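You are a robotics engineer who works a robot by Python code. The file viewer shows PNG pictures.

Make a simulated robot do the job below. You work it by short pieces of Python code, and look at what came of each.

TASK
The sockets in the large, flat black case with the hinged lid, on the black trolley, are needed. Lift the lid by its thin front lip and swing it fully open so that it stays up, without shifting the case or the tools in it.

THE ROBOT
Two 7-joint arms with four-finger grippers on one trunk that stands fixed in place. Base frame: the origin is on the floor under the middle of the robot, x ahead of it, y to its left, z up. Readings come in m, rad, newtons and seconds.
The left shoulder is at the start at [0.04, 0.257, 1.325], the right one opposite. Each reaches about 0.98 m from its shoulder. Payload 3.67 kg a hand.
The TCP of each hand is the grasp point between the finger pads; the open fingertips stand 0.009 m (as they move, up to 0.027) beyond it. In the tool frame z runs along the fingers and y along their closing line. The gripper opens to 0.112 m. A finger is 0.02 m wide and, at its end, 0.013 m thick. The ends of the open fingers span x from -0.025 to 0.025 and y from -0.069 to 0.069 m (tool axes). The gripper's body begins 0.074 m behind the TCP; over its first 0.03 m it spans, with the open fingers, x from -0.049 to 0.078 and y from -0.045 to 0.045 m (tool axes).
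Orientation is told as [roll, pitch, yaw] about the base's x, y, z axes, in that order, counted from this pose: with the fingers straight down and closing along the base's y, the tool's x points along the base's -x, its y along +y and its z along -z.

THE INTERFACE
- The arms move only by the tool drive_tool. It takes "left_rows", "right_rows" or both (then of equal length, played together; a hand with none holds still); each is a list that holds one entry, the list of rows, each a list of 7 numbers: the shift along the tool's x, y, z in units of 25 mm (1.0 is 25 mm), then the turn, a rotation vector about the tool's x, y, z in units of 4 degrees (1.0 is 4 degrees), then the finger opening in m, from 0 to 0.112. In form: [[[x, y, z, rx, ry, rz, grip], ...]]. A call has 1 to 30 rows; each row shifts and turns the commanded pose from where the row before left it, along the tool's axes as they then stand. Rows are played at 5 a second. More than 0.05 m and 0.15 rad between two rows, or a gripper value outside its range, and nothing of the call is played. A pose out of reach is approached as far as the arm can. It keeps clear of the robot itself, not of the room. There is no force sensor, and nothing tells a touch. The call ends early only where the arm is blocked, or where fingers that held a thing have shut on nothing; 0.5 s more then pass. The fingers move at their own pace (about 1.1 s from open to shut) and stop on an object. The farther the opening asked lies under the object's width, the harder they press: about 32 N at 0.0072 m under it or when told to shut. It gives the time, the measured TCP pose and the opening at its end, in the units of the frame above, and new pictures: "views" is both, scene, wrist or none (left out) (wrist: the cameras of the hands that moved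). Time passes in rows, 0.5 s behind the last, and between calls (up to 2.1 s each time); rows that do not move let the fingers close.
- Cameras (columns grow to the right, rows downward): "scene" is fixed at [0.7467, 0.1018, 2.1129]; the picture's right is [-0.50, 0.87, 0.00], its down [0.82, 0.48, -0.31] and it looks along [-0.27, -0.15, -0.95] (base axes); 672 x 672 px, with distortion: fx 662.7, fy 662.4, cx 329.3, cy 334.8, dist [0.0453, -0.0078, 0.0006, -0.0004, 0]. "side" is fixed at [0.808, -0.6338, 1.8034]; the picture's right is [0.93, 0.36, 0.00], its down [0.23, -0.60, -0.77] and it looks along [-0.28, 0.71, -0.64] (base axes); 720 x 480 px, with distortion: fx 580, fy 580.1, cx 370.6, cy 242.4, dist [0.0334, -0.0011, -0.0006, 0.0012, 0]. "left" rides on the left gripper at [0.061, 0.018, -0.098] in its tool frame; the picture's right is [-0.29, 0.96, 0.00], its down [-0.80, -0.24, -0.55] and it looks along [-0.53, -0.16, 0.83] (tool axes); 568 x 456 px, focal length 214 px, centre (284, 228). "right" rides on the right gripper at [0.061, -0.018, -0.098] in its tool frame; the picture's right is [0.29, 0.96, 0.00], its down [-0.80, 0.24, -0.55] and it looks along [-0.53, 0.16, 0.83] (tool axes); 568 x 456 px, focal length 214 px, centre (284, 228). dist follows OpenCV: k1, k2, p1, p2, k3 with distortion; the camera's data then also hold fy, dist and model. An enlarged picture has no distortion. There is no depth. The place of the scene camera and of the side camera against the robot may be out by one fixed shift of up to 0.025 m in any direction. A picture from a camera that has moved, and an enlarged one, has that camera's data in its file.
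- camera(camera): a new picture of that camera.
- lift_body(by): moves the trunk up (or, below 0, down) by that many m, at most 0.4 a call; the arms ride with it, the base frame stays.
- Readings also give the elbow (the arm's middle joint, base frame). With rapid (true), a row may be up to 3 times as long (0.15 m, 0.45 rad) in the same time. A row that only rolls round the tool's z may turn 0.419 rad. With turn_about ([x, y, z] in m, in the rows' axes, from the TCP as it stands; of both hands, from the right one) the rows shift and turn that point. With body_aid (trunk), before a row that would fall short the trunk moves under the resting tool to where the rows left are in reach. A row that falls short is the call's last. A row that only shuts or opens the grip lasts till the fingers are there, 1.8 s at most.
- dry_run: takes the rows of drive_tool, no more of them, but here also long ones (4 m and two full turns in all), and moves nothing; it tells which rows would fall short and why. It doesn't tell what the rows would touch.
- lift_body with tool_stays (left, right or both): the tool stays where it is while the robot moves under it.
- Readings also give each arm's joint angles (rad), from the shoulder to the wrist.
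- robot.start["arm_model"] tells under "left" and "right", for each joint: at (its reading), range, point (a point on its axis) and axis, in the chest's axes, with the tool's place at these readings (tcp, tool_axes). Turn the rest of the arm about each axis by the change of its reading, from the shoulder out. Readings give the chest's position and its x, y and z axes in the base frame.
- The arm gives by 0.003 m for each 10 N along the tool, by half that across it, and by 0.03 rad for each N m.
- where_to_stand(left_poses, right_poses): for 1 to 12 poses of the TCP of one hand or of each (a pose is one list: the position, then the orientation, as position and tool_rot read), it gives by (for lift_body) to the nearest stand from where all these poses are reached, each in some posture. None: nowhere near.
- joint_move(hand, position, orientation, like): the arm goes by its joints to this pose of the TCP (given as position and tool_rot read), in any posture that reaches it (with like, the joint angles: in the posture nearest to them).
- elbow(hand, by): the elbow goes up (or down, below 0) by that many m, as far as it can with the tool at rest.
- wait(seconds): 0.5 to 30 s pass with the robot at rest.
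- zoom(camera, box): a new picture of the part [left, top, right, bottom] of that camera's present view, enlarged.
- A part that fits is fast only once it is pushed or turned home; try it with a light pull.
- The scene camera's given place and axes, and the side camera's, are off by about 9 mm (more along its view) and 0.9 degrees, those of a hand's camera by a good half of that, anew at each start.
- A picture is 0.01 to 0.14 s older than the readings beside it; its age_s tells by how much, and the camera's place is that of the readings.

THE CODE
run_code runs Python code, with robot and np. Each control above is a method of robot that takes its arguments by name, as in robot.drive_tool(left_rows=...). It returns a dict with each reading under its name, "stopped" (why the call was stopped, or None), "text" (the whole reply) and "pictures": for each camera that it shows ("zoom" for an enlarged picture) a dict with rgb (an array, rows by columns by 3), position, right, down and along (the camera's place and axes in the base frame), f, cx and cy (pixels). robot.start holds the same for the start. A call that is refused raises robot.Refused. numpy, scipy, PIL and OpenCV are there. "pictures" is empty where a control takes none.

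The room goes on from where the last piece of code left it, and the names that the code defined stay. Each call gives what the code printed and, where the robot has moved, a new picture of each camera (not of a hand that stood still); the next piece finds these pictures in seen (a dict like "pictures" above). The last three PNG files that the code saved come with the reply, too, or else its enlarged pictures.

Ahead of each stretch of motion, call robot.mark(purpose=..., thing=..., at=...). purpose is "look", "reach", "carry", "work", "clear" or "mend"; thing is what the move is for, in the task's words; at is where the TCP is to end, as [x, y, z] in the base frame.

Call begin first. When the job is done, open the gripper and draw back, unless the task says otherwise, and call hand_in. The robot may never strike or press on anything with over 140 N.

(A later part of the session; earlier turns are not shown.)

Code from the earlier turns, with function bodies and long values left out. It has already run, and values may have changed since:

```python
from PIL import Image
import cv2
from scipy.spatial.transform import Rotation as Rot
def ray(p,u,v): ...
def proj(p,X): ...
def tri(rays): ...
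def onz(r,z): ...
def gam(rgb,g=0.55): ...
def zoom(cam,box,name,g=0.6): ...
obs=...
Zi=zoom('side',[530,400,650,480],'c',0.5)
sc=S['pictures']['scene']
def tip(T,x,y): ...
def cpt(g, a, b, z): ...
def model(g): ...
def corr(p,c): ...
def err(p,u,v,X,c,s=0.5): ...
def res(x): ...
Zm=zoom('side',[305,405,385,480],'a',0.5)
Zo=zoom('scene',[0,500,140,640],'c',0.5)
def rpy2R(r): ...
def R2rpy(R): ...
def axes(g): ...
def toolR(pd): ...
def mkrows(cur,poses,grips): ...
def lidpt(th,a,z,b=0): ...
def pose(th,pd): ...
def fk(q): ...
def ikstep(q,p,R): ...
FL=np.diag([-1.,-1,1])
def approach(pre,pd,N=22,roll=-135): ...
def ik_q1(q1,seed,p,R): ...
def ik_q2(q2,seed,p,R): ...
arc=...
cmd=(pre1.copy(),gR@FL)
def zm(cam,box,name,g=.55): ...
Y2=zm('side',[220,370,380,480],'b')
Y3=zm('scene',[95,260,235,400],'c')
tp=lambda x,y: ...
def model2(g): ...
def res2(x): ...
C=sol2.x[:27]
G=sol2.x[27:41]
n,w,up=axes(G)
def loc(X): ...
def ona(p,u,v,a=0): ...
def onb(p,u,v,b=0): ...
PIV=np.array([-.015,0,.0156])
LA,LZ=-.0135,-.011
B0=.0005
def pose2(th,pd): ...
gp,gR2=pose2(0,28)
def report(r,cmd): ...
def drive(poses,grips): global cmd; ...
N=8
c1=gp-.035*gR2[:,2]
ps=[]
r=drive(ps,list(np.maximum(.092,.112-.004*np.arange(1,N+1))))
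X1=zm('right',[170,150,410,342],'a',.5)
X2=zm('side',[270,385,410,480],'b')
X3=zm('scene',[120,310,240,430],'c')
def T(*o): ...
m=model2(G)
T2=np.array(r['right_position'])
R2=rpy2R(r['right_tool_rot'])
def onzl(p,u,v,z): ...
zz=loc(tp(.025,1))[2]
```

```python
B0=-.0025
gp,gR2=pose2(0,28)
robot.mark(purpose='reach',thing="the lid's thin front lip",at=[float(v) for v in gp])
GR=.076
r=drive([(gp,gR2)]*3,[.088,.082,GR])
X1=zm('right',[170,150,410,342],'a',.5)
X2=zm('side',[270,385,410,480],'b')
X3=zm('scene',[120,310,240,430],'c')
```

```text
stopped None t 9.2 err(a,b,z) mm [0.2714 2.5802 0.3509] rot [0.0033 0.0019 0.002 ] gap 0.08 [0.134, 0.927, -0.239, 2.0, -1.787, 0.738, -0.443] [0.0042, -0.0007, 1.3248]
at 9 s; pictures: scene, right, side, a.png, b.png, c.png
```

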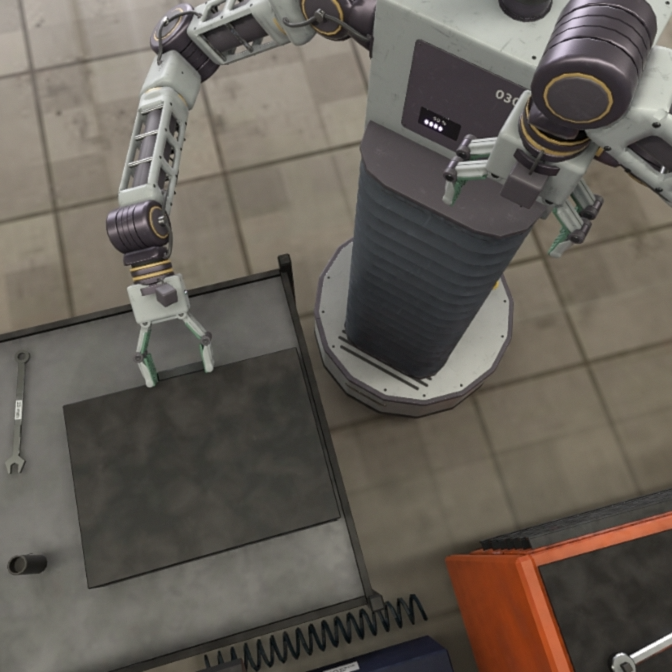

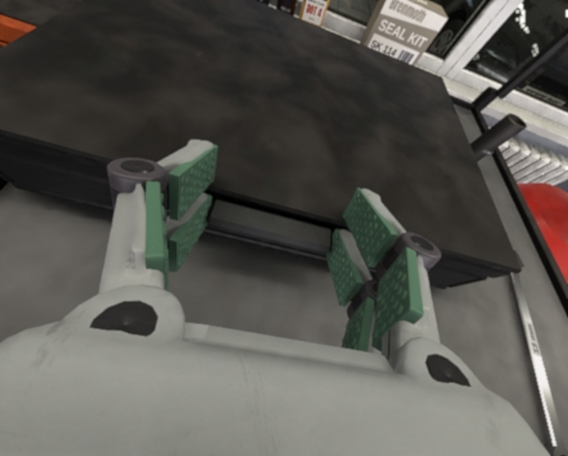

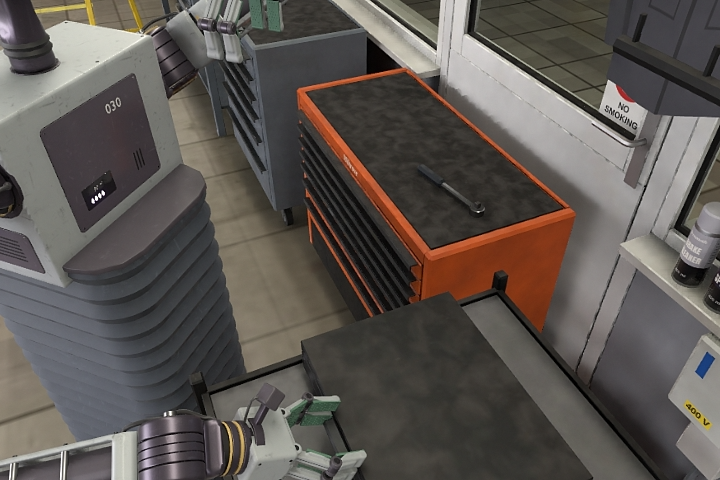

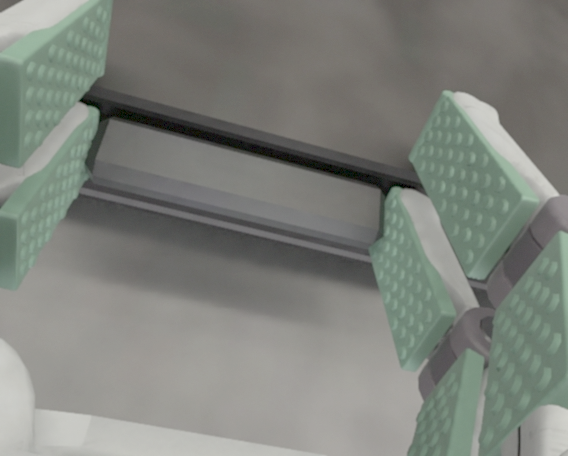

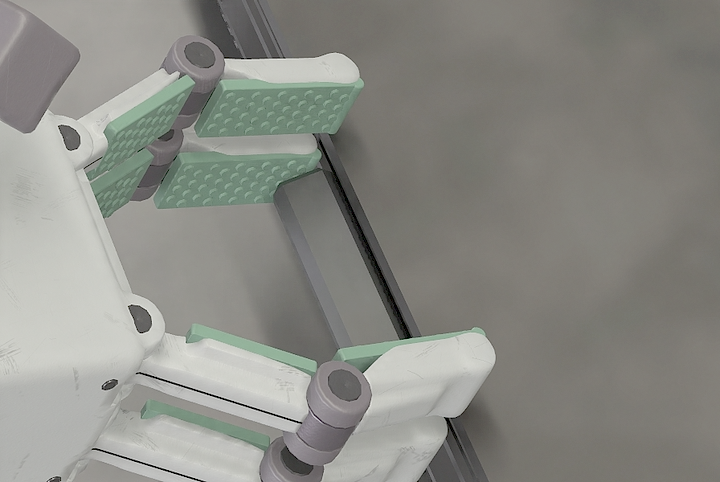

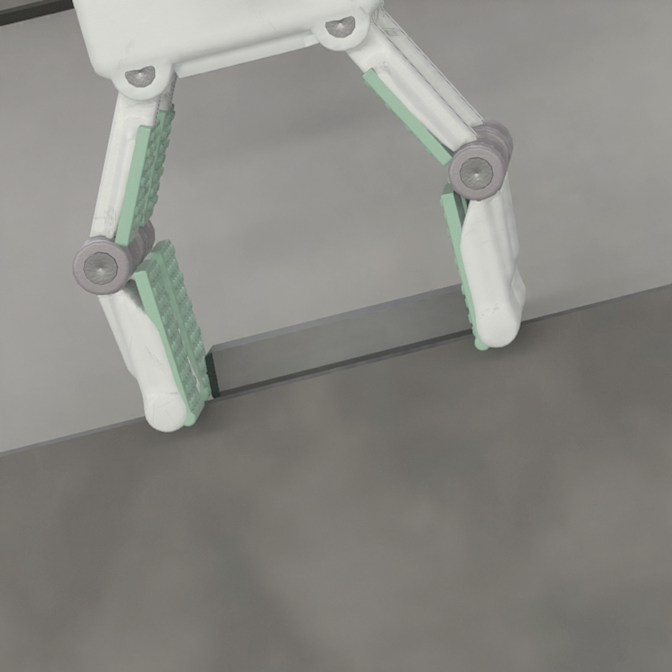

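```python
XG=X1
def pitch(th):return float(np.interp(th,[0,90,100,105,110,115,120],[28,33,33,32,29,24,19]))
def swing(a,b,N):
    k=np.arange(1,N+1);v=np.minimum(1,np.minimum(k,N+1-k)/3.);u=np.cumsum(v)/v.sum()
    return [pose2(a+(b-a)*s,pitch(a+(b-a)*s)) for s in u]
B0=-.0015
robot.mark(purpose='work',thing="the case's hinged lid",at=[float(v) for v in pose2(100,33)[0]])
r=drive(swing(0,35,12),GR)
X1=zm('right',[170,150,410,342],'a',.5)
X2=zm('side',[180,160,660,480],'b')
X3=zm('scene',[30,270,390,630],'c',.6)
```

```text
stopped None t 12.1 err(a,b,z) mm [-1.5297  0.7066  0.1143] rot [ 0.0015 -0.0002 -0.0009] gap 0.08 [0.646, 0.843, -0.375, 1.974, -1.869, 1.079, -0.133] [0.0061, -0.0012, 1.324]
at 12 s; pictures: scene, right, side, a.png, b.png, c.png
```

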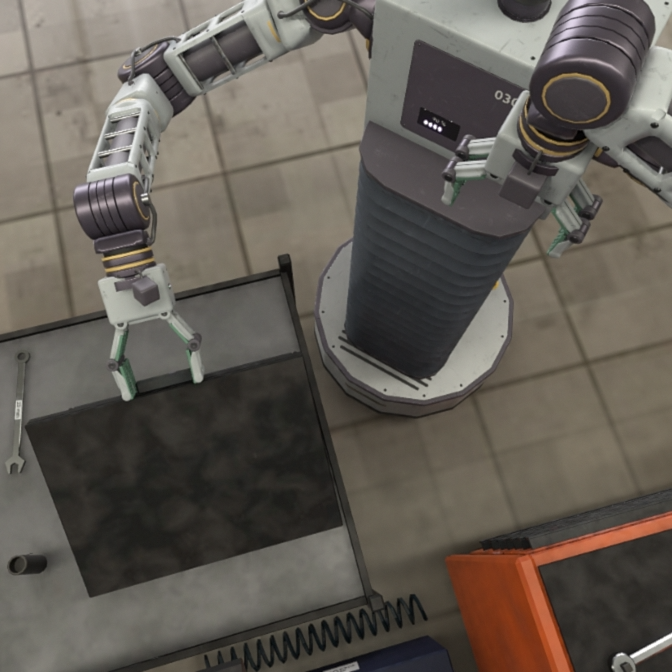

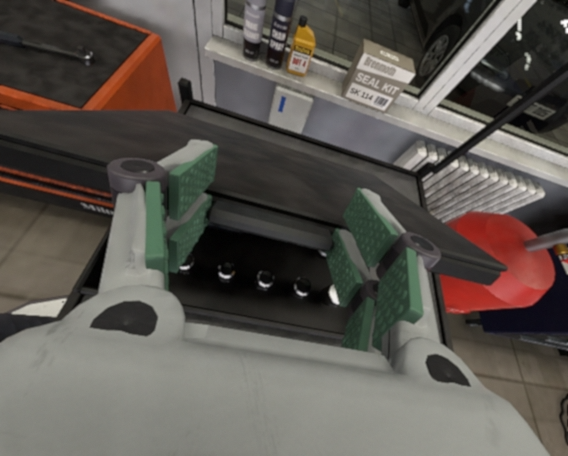

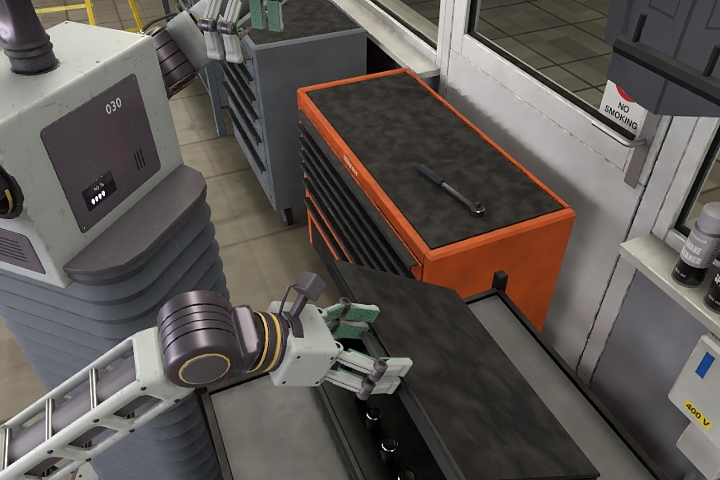

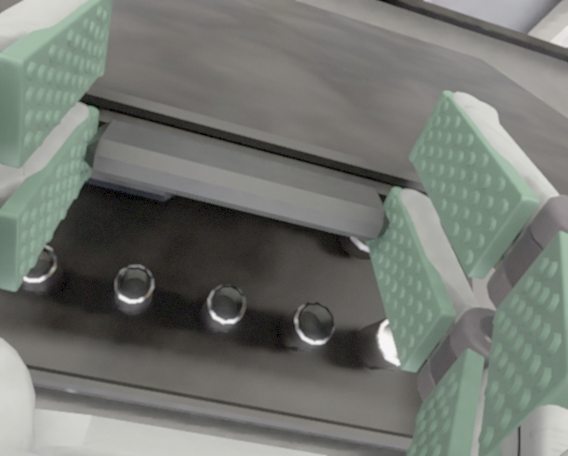

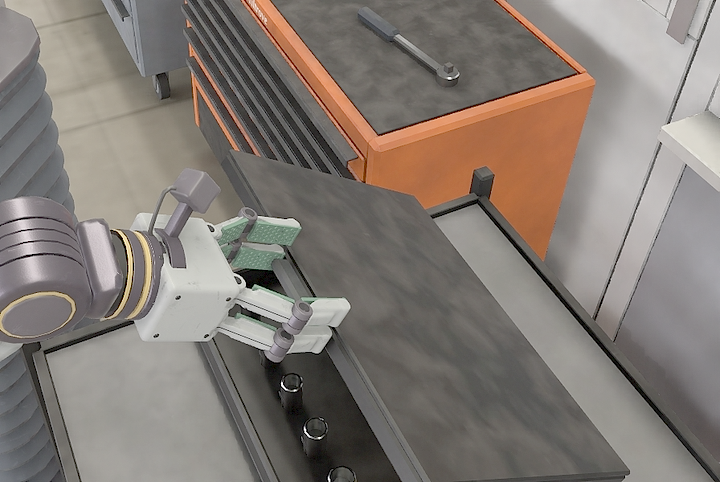

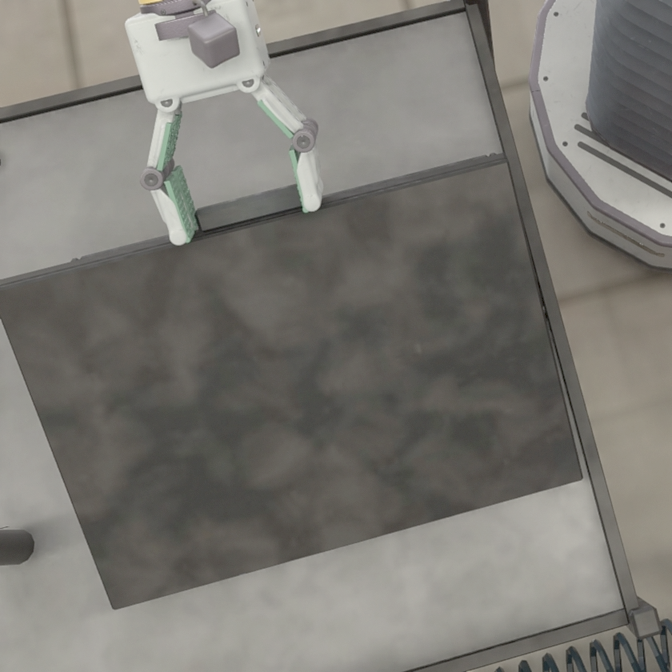

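```python
W,D=G[4],G[5]
cor=dict(FL=(.0006,-.0006,W/2),FR=(.0006,-.0006,-W/2),BL=(D-.0006,-.0006,W/2),BR=(D-.0006,-.0006,-W/2))
s_=seen['scene'];s_['cam']='scene'
print('BL',T((X2,415,196),(X3,581.5,479)),'BR',T((X2,629,471),(X3,113.5,608.5)),'FL',T((X2,231,150),(X3,508,161)))
for k,(a,z,b) in cor.items():print(k,loc(lidpt(35,a,z,b))*1e3)
print('closed BL',T(*obs['BL'][:2]),'BR',T(*obs['BR'][:2]),'FL',T(*obs['FL'][:2]))
print('base corners',onzl(X3,76,259,-.025),onzl(X3,494,154,-.025))
A=zm('side',[305,405,385,480],'a',.5)
Image.fromarray(gam((A['rgb']//2+Zm['rgb']//2),.5)).save('b.png')
A=zm('side',[320,300,420,400],'c',.5)
```

```text
BL (array([290.4462, 187.8478,  -0.5261]), [0.0006, 0.0006]) BR (array([ 289.1397, -187.843 ,   -0.4496]), [0.0002, 0.0002]) FL (array([ 62.9099, 188.6841, 156.7695]), [0.0004, 0.0004])
FL [ 64.3698 188.8914 154.8518]
FR [  64.3698 -188.8914  154.8518]
BL [291.1259 188.8914  -3.9246]
BR [ 291.1259 -188.8914   -3.9246]
closed BL (array([277.3941, 188.4083,  -0.1639]), [0.0002, 0.0002]) BR (array([ 276.8678, -188.7457,    0.685 ]), [0.0002, 0.0002]) FL (array([  0.3643, 190.2331,  -2.8391]), [0.0, 0.0])
base corners [   0.2899 -184.0735  -25.    ] [  0.3383 187.6951 -25.    ]
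at 12 s; pictures: a.png, b.png, c.png
```

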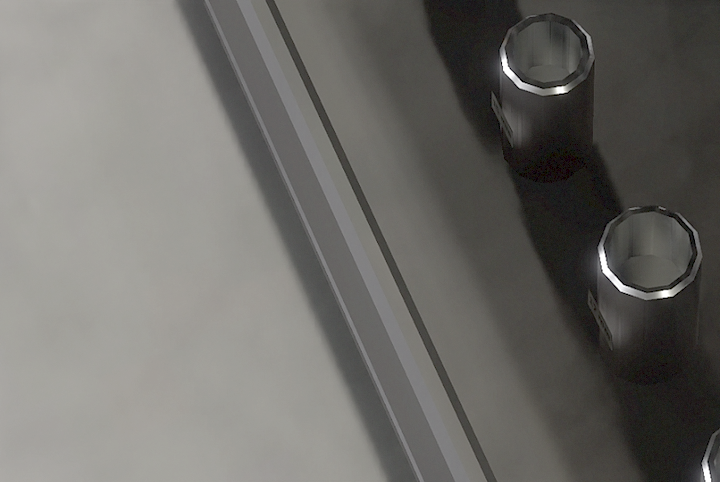

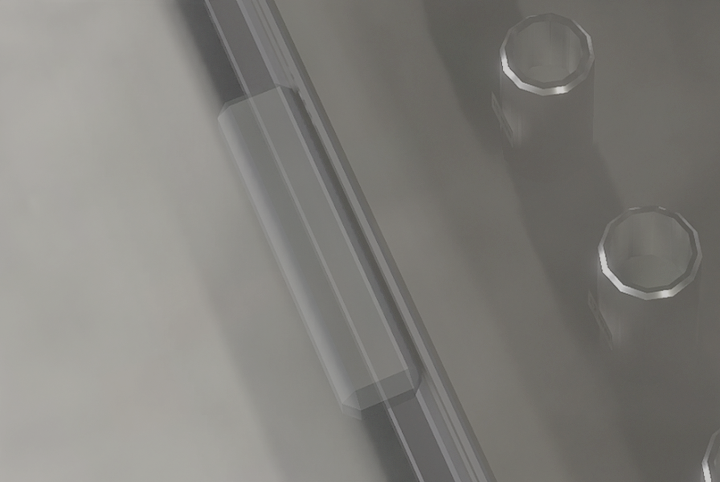

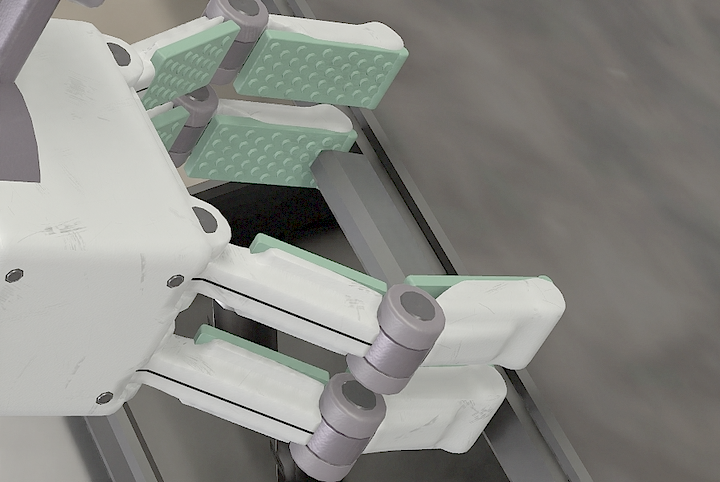

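```python
Xn=zm('scene',[290,470,390,570],'a',.5)
Xo=zm('scene',[0,500,140,640],'b',.5)
Xi=zm('side',[530,400,650,480],'c',.5)
```

```text
at 12 s; pictures: a.png, b.png, c.png
```

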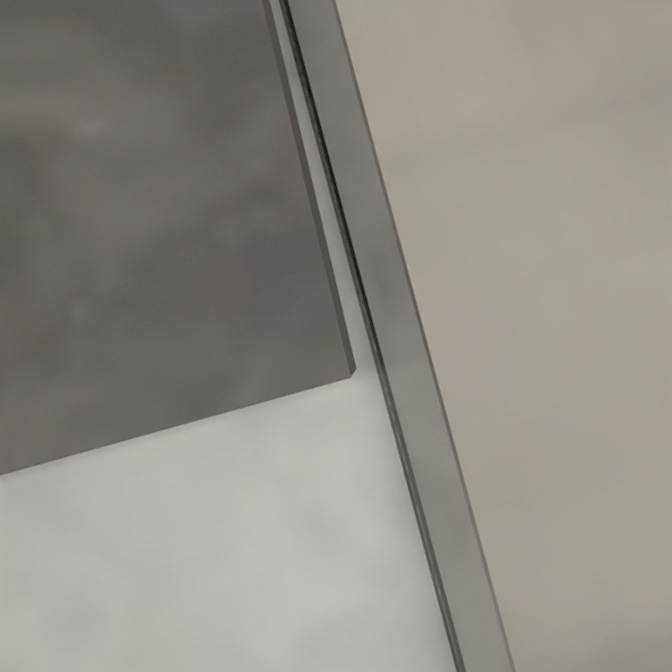

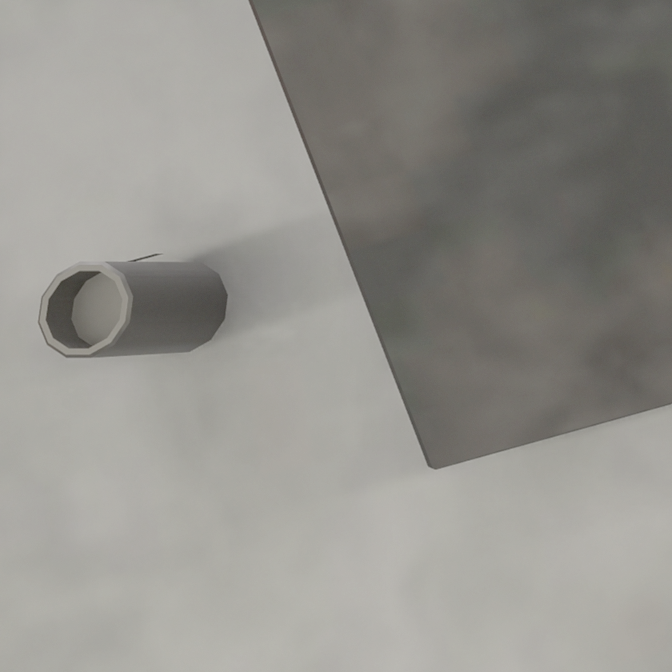

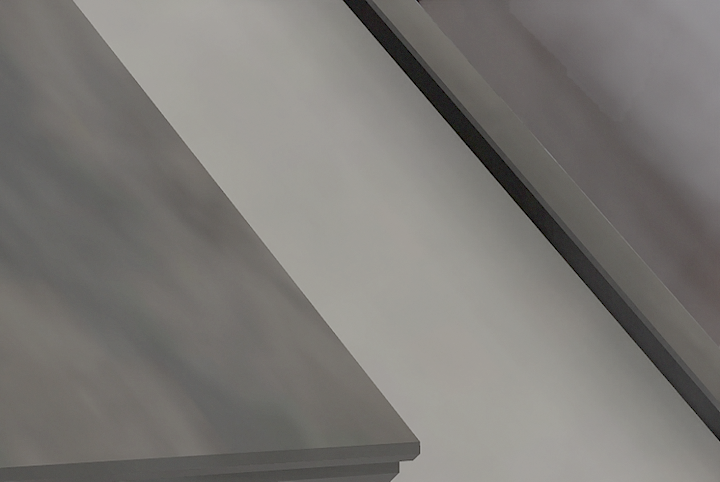

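```python
p0=T((Zi,373,459),(Zo,424,422));p1=T((Xi,419,441),(Xo,433,467));print(p0,p1)
t=np.radians(34.8);Rm=np.array([[np.cos(t),np.sin(t)],[-np.sin(t),np.cos(t)]])
for a,b in[(p0[0][[0,2]],p1[0][[0,2]])]:
    print(np.linalg.solve(np.eye(2)-Rm,b-Rm@a))
a=onb(Zi,373,459,p0[0][1]/1e3)[[0,2]]*1e3;b=onb(Xi,419,441,p0[0][1]/1e3)[[0,2]]*1e3;c=onb(Xi,0,468,p0[0][1]/1e3)[[0,2]]*1e3
print(a,b,np.linalg.solve(np.eye(2)-Rm,b-Rm@a),'angle',np.degrees(np.arctan2(c[1]-b[1],b[0]-c[0])))
```

```text
(array([ 276.5684, -187.4702,    1.8777]), [0.0, 0.0]) (array([ 289.8636, -187.5816,   -0.2488]), [0.0001, 0.0001])
[279.8232 -20.398 ]
[276.5149   1.9321] [290.3144  -0.8437] [278.9858 -21.473 ] angle 34.87290298553426
at 12 s; pictures: none, as the robot has not moved
```

```python
HA,HZ=.2793,-.0237
ps=swing(35,95,17);GL=.0791
robot.mark(purpose='work',thing="the case's hinged lid",at=[float(v) for v in ps[-1][0]])
r=drive(ps,[GR]*15+[GL]*2)
X1=zm('right',[170,150,410,342],'a',.5)
X2=zm('side',[330,130,720,480],'b')
X3=zm('scene',[30,312,390,672],'c',.6)
```

```text
stopped None t 15.9 err(a,b,z) mm [1.8021 0.7317 2.9635] rot [ 0.0015  0.0002 -0.001 ] gap 0.08 [1.386, 0.162, -0.709, 1.004, -2.047, 1.134, -0.218] [0.006, 0.0003, 1.3233]
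at 16 s; pictures: scene, right, side, a.png, b.png, c.png
```

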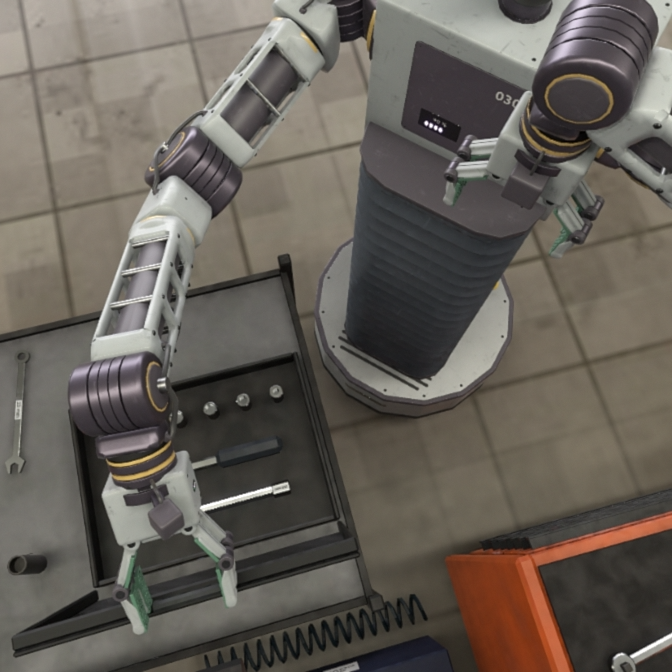

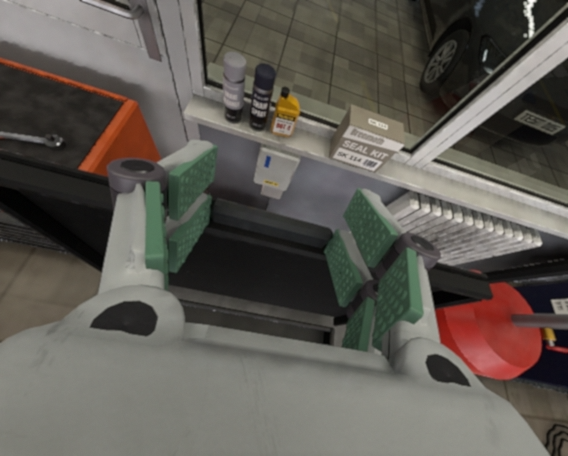

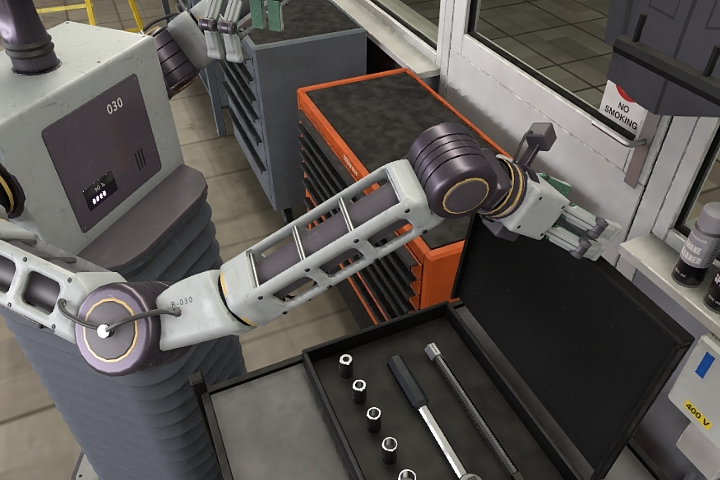

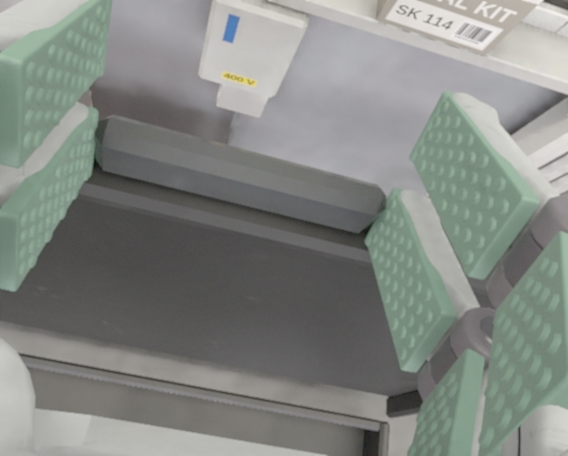

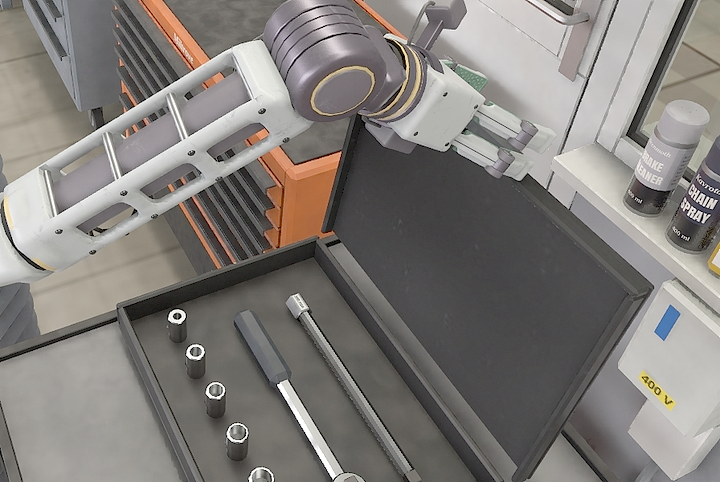

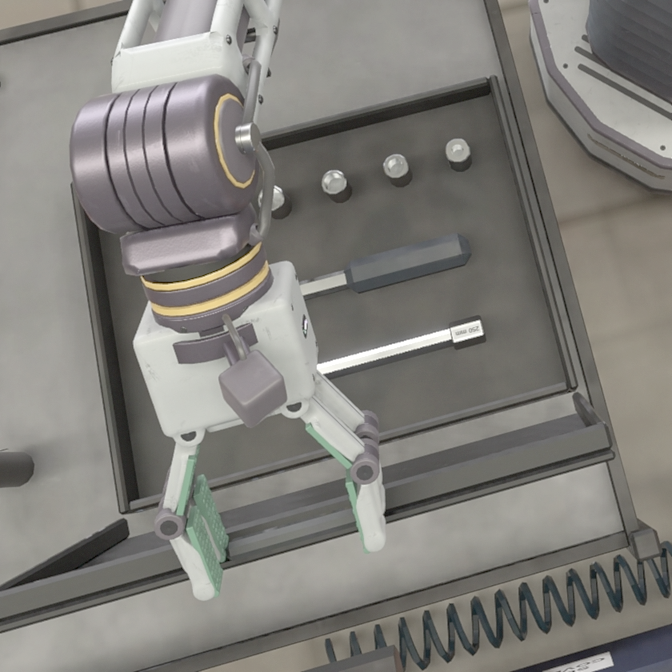

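```python
def tag():
    for k in seen:seen[k]['cam']=k
    return seen['scene'],seen['side'],seen.get('right')
s_,d_,h_=tag()
print('can',T((X2,683,113),(h_,235,61)),'400V',T((X2,657,391),(X1,239,79)))
def ang(X,a,z):
    return np.degrees(np.arctan2(X[2]-HZ,HA-X[0])-np.arctan2(z-HZ,HA-a))
print('FR',onb(X2,653,288,-W/2),ang(onb(X2,653,288,-W/2),0,0))
REF=dict(a=zm('scene',[230,330,342,442],'a'),b=zm('side',[290,320,410,400],'b'));C95=zm('side',[620,300,720,400],'c',.5);H95=X1
```

```text
can (array([893.8147, 162.827 ,   1.6661]), [0.0019, 0.0019]) 400V (array([ 842.5811,  -32.2415, -429.9936]), [0.0023, 0.0023])
FR [ 0.3318 -0.1889  0.2551] 95.82312724683233
at 16 s; pictures: a.png, b.png, c.png
```

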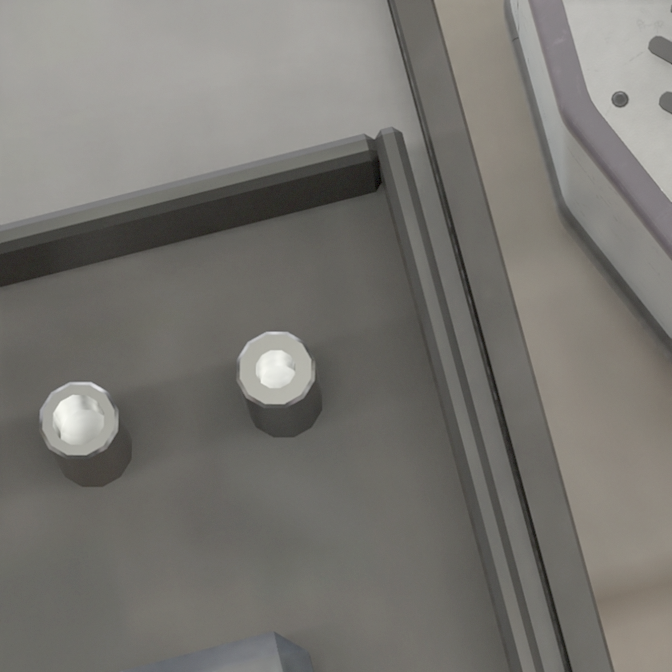

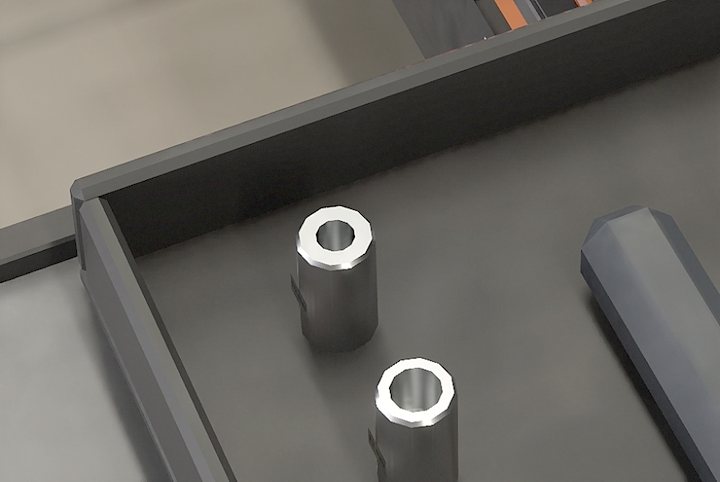

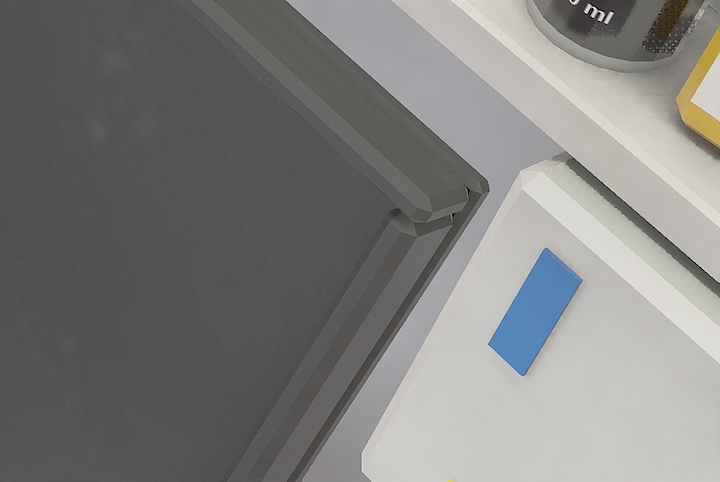

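```python
def step(a,b,N=4):
    ps=swing(a,b,N)
    robot.mark(purpose='work',thing="the case's hinged lid",at=[float(v) for v in ps[-1][0]])
    r=drive(ps,GL);return look()
def look():
    X1=zm('right',[170,150,410,342],'a',.5)
    B=robot.zoom(camera='side',box=[290,320,410,400])['pictures']['zoom']
    Image.fromarray(gam(B['rgb']//2+REF['b']['rgb']//2,.5)).save('b.png')
    g=lambda p:cv2.cvtColor(p['rgb'],cv2.COLOR_RGB2GRAY)[190:480,250:500].astype(np.float32)
    print('socket shift px',cv2.phaseCorrelate(g(REF['b']),g(B)))
    X3=zm('scene',[200,500,400,672],'c',.55)
    return X1,X3
X1,X3=step(95,100)
```

```text
stopped None t 17.2 err(a,b,z) mm [2.0775 0.721  2.6961] rot [ 0.0013  0.0022 -0.0015] gap 0.08 [1.429, 0.094, -0.717, 0.867, -2.042, 1.091, -0.269] [0.0062, 0.0005, 1.3233]
socket shift px ((-0.02594769804325381, 0.010161089698442538), 0.991317767384847)
at 17 s; pictures: scene, right, side, a.png, b.png, c.png
```

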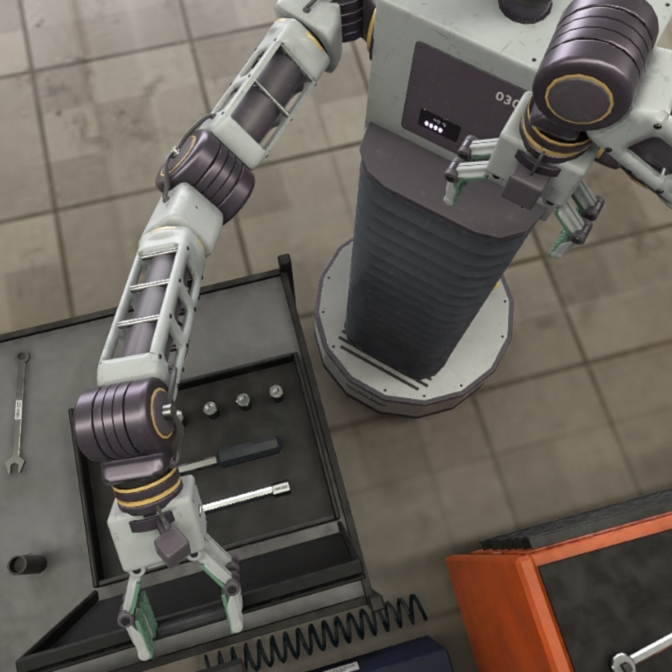

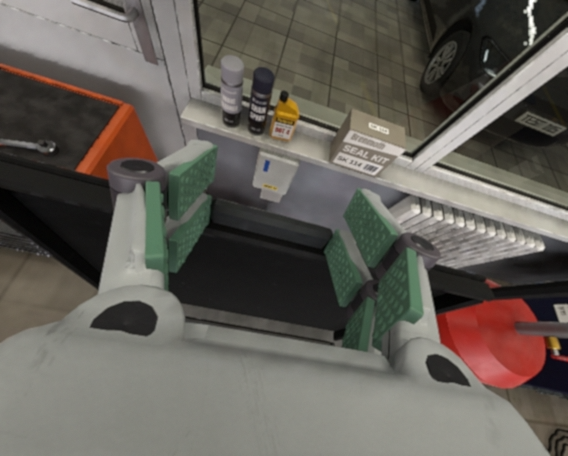

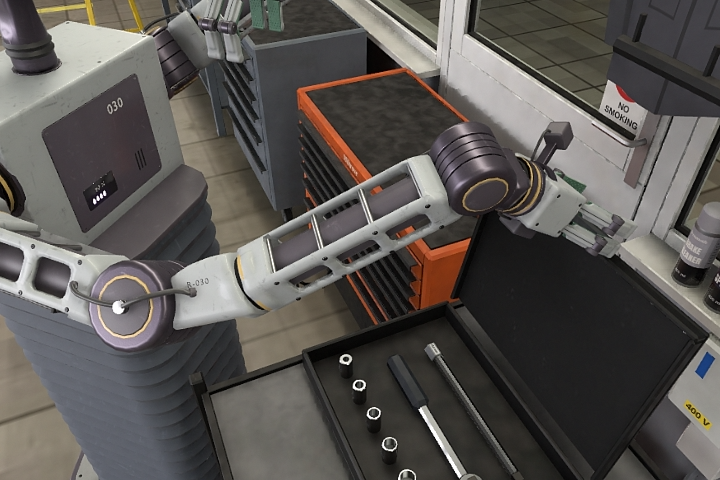

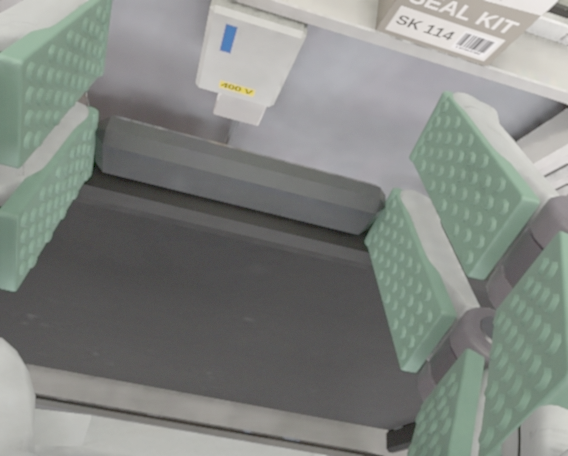

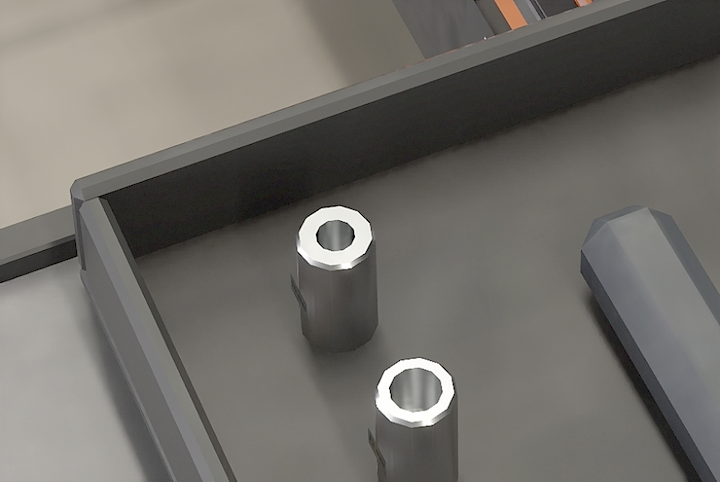

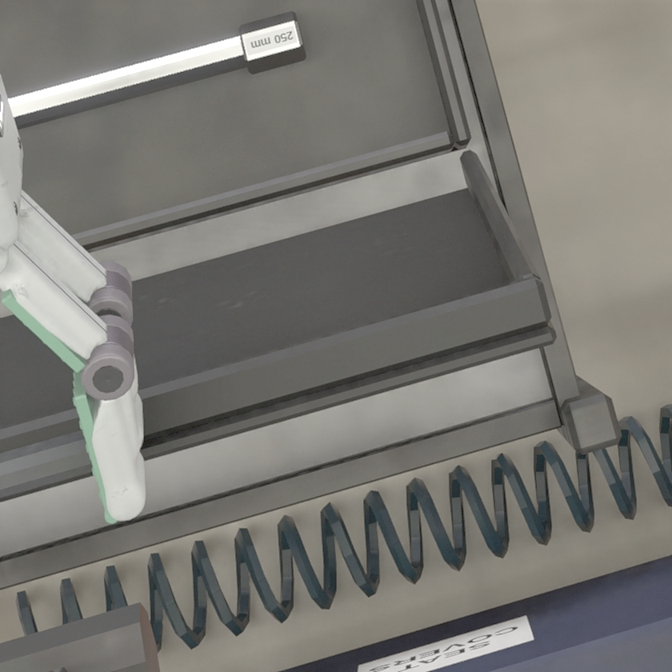

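```python
X1,X3=step(100,105)
```

```text
stopped None t 18.5 err(a,b,z) mm [1.3635 0.0039 2.5954] rot [-0.002  -0.0023  0.0007] gap 0.08 [1.468, 0.023, -0.719, 0.721, -2.033, 1.026, -0.328] [0.0062, 0.0008, 1.3233]
socket shift px ((-0.05696786803741816, -0.011577454391442643), 0.9971593288167317)
at 18 s; pictures: scene, right, side, a.png, b.png, c.png
```

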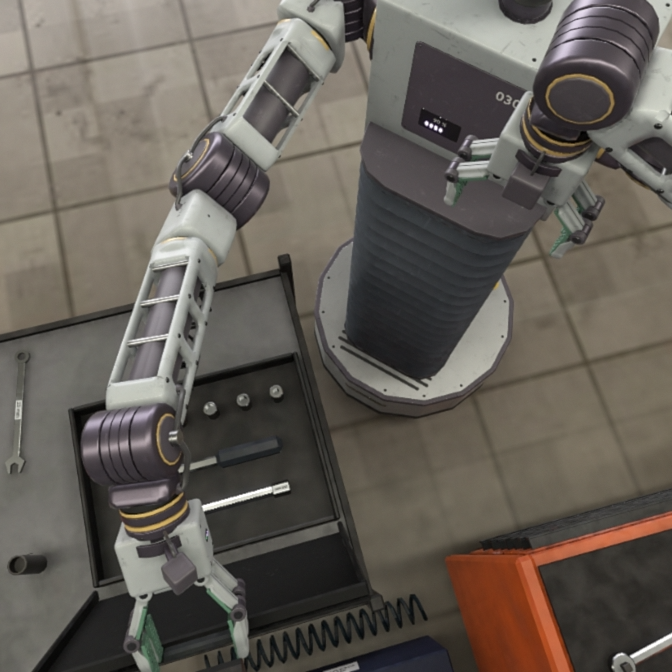

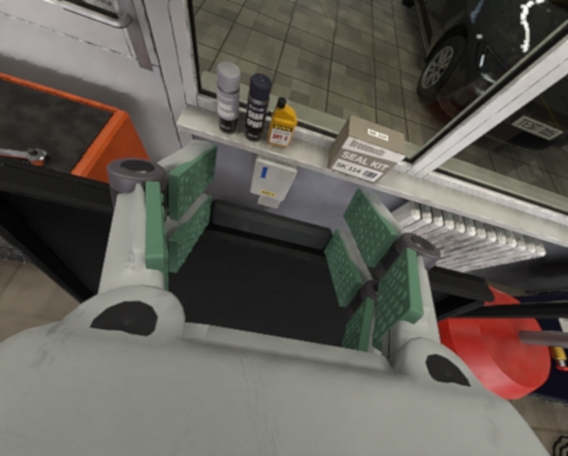

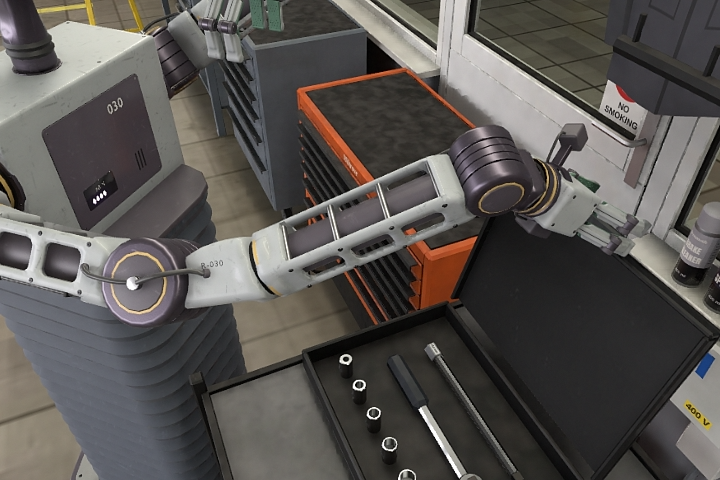

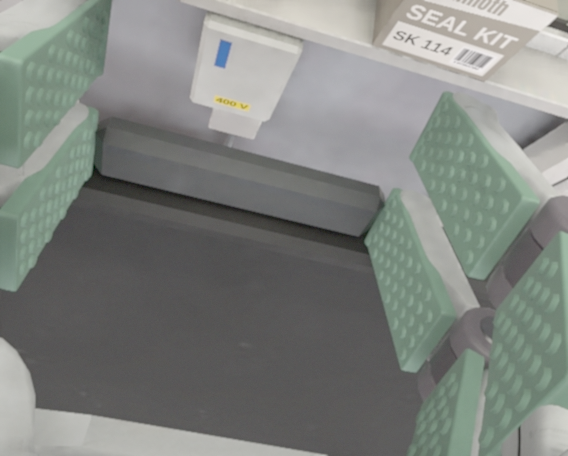

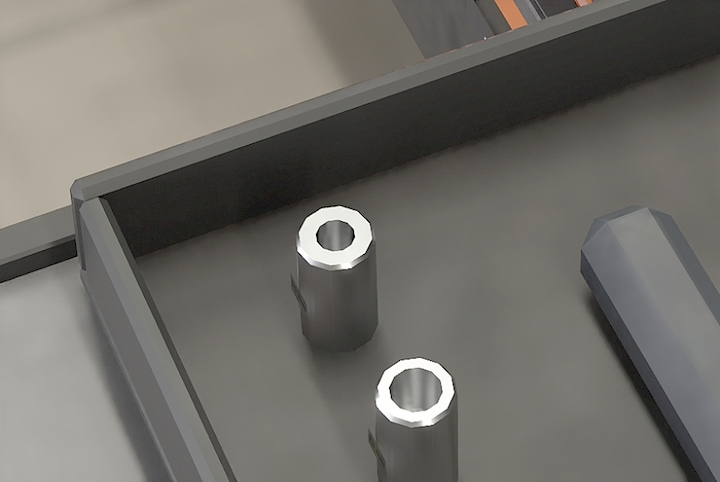

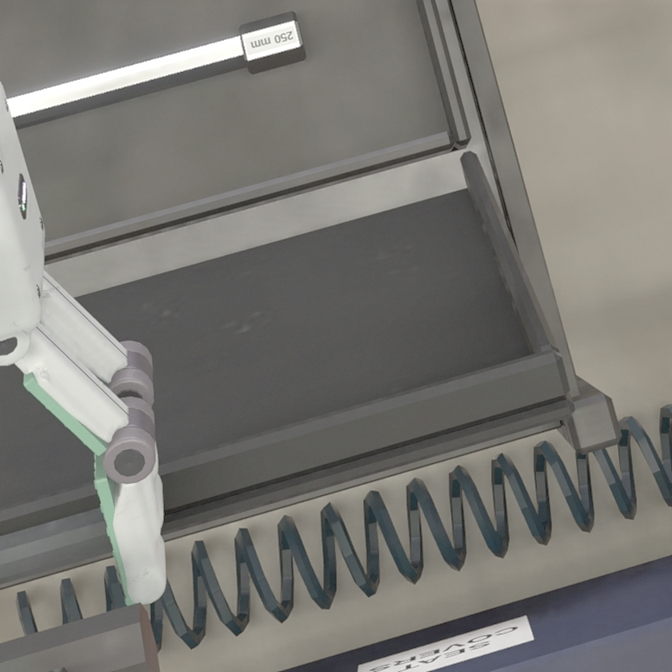

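```python
for u,v in[(534,276),(555,348)]:
    X=onb(X3,u,v,W/2-.002);print(X,ang(X,0.001,-.022),np.hypot(X[0]-HA,X[2]-HZ))
def ang_from(p,u,v,a,z,b):
    ths=np.arange(90,125,.02);e=np.linalg.norm(proj(corr(p,C),np.array([lidpt(t,a,z,b) for t in ths]))-[u,v],axis=1);return ths[e.argmin()].round(2),e.min().round(1)
print(ang_from(X3,534,276,.003,-.023,W/2-.004),ang_from(X3,555,348,.003,-.023,W/2-.004))
print(robot.dry_run(right_rows=mkrows(cmd,swing(105,109.5,4)+swing(109.5,115,4),GL))['text'])
```

```text
[0.3362 0.1869 0.2461] 101.5508649442184 0.2757010556032271
[0.3594 0.1869 0.2565] 105.59904403397464 0.2913713322684482
(np.float64(101.72), np.float64(5.8)) (np.float64(106.86), np.float64(8.5))
every row is in reach
at 18 s; pictures: scene, side
```

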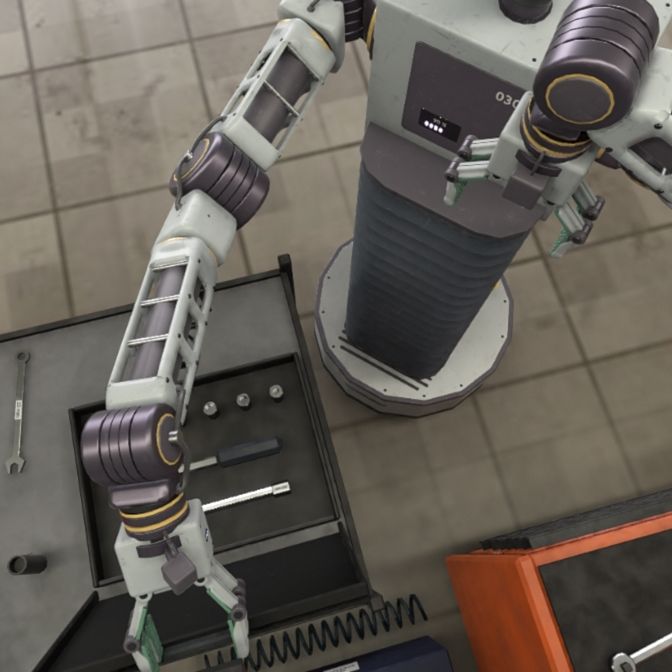

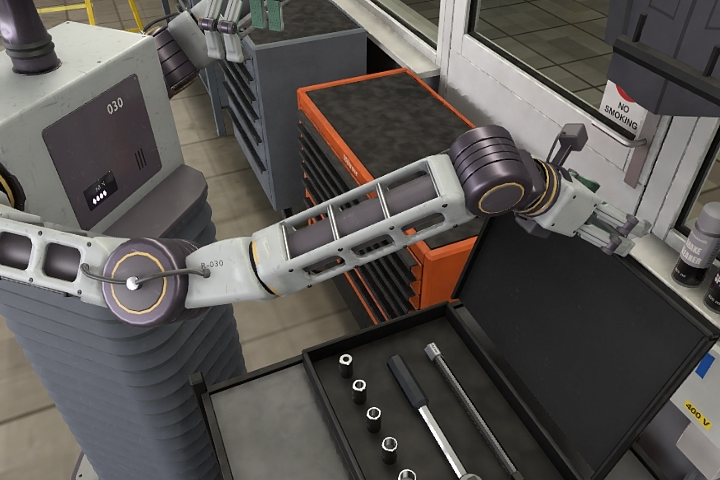

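```python
U1=zm('scene',[140,560,280,672],'a',.5)
U2=zm('side',[540,0,720,180],'b',.5)
U3=zm('right',[0,0,568,456],'c',.6)
for z in (-.5,0,.1,.2,.3,.4):print(onzl(U1,*proj(U1,sum(ray(sc,241,660)))[0],z))
```

```text
[ 478.8615  -64.641  -500.    ]
[426.8777   3.1133   0.    ]
[416.4809  16.6641 100.    ]
[406.0841  30.215  200.    ]
[395.6874  43.7658 300.    ]
[385.2906  57.3167 400.    ]
at 18 s; pictures: a.png, b.png, c.png
```

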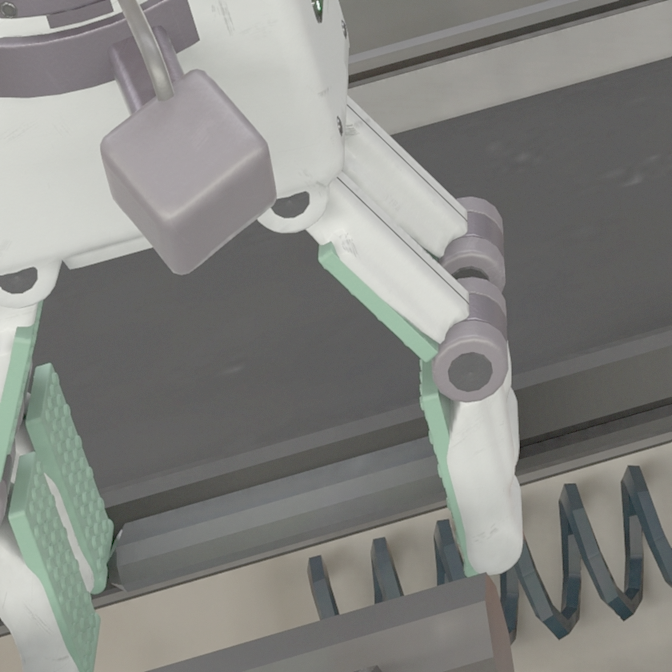

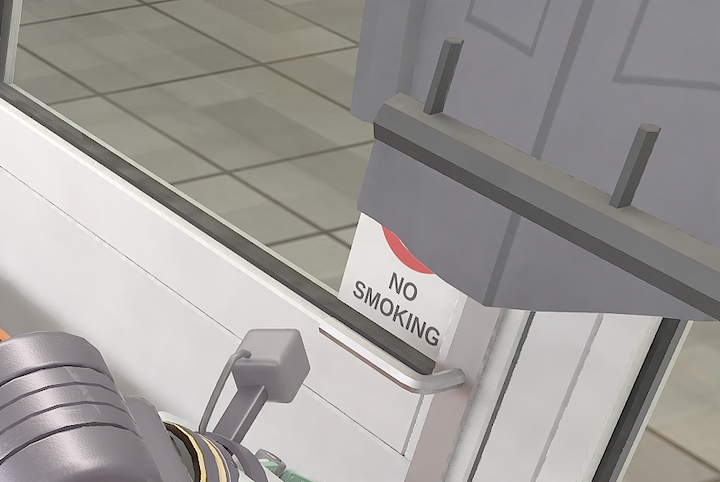

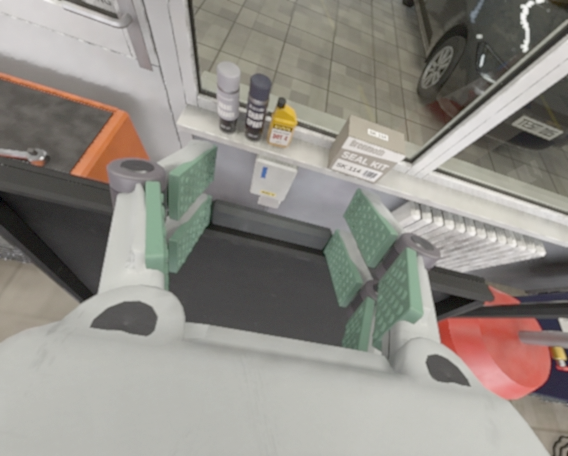

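```python
print('rail front top',T((U1,485,574),(U2,374,123)),'front low',T((U1,485,574),(U2,374,137)),'top',T((U1,485,602),(U2,386,104)))
Tn=np.array(seen['right']['position']) if 'right' in seen else None
print('cam',loc(U3['position'])*1e3,'cam housing top corners',T((U1,199,69),(U2,247,330)),T((U1,160,212),(U2,298,330)))
for t in(105,110,115):
    p,R=pose2(t,pitch(t));print(t,loc(p+R@[.061,-.018,-.098])*1e3,loc(p+R@[.025,0,.021])*1e3,loc(p+R@[0,0,-.22])*1e3)
```

```text
rail front top (array([375.6961,  68.1553, 473.4176]), [0.0009, 0.0009]) front low (array([376.5083,  67.1511, 467.4365]), [0.0006, 0.0006]) top (array([379.0594,  68.1022, 481.2231]), [0.0006, 0.0006])
cam [315.2863  17.6868 381.9189] cam housing top corners (array([286.9289,  26.0662, 414.8253]), [0.0017, 0.0017]) (array([307.9858,  15.917 , 415.0809]), [0.0004, 0.0004])
105 [311.2851  16.5    380.4866] [393.1257  -1.5    286.8964] [175.4981  -1.5    393.4058]
110 [328.8663  16.5    368.6438] [415.4929  -1.5    279.4652] [192.5893  -1.5    374.4388]
115 [341.686   16.5    351.9344] [435.7553  -1.5    270.6451] [205.4225  -1.5    345.83  ]
at 18 s; pictures: none, as the robot has not moved
```

```python
X1,X3=step(105,109.5)
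```

```text
stopped None t 19.8 err(a,b,z) mm [1.97   1.1969 2.2374] rot [ 0.0034  0.0016 -0.0014] gap 0.0796 [1.482, -0.033, -0.7, 0.604, -2.004, 0.941, -0.412] [0.0067, 0.001, 1.3239]
socket shift px ((0.371902052287453, -0.10256240628615387), 0.9606836661783854)
at 20 s; pictures: scene, right, side, a.png, b.png, c.png
```

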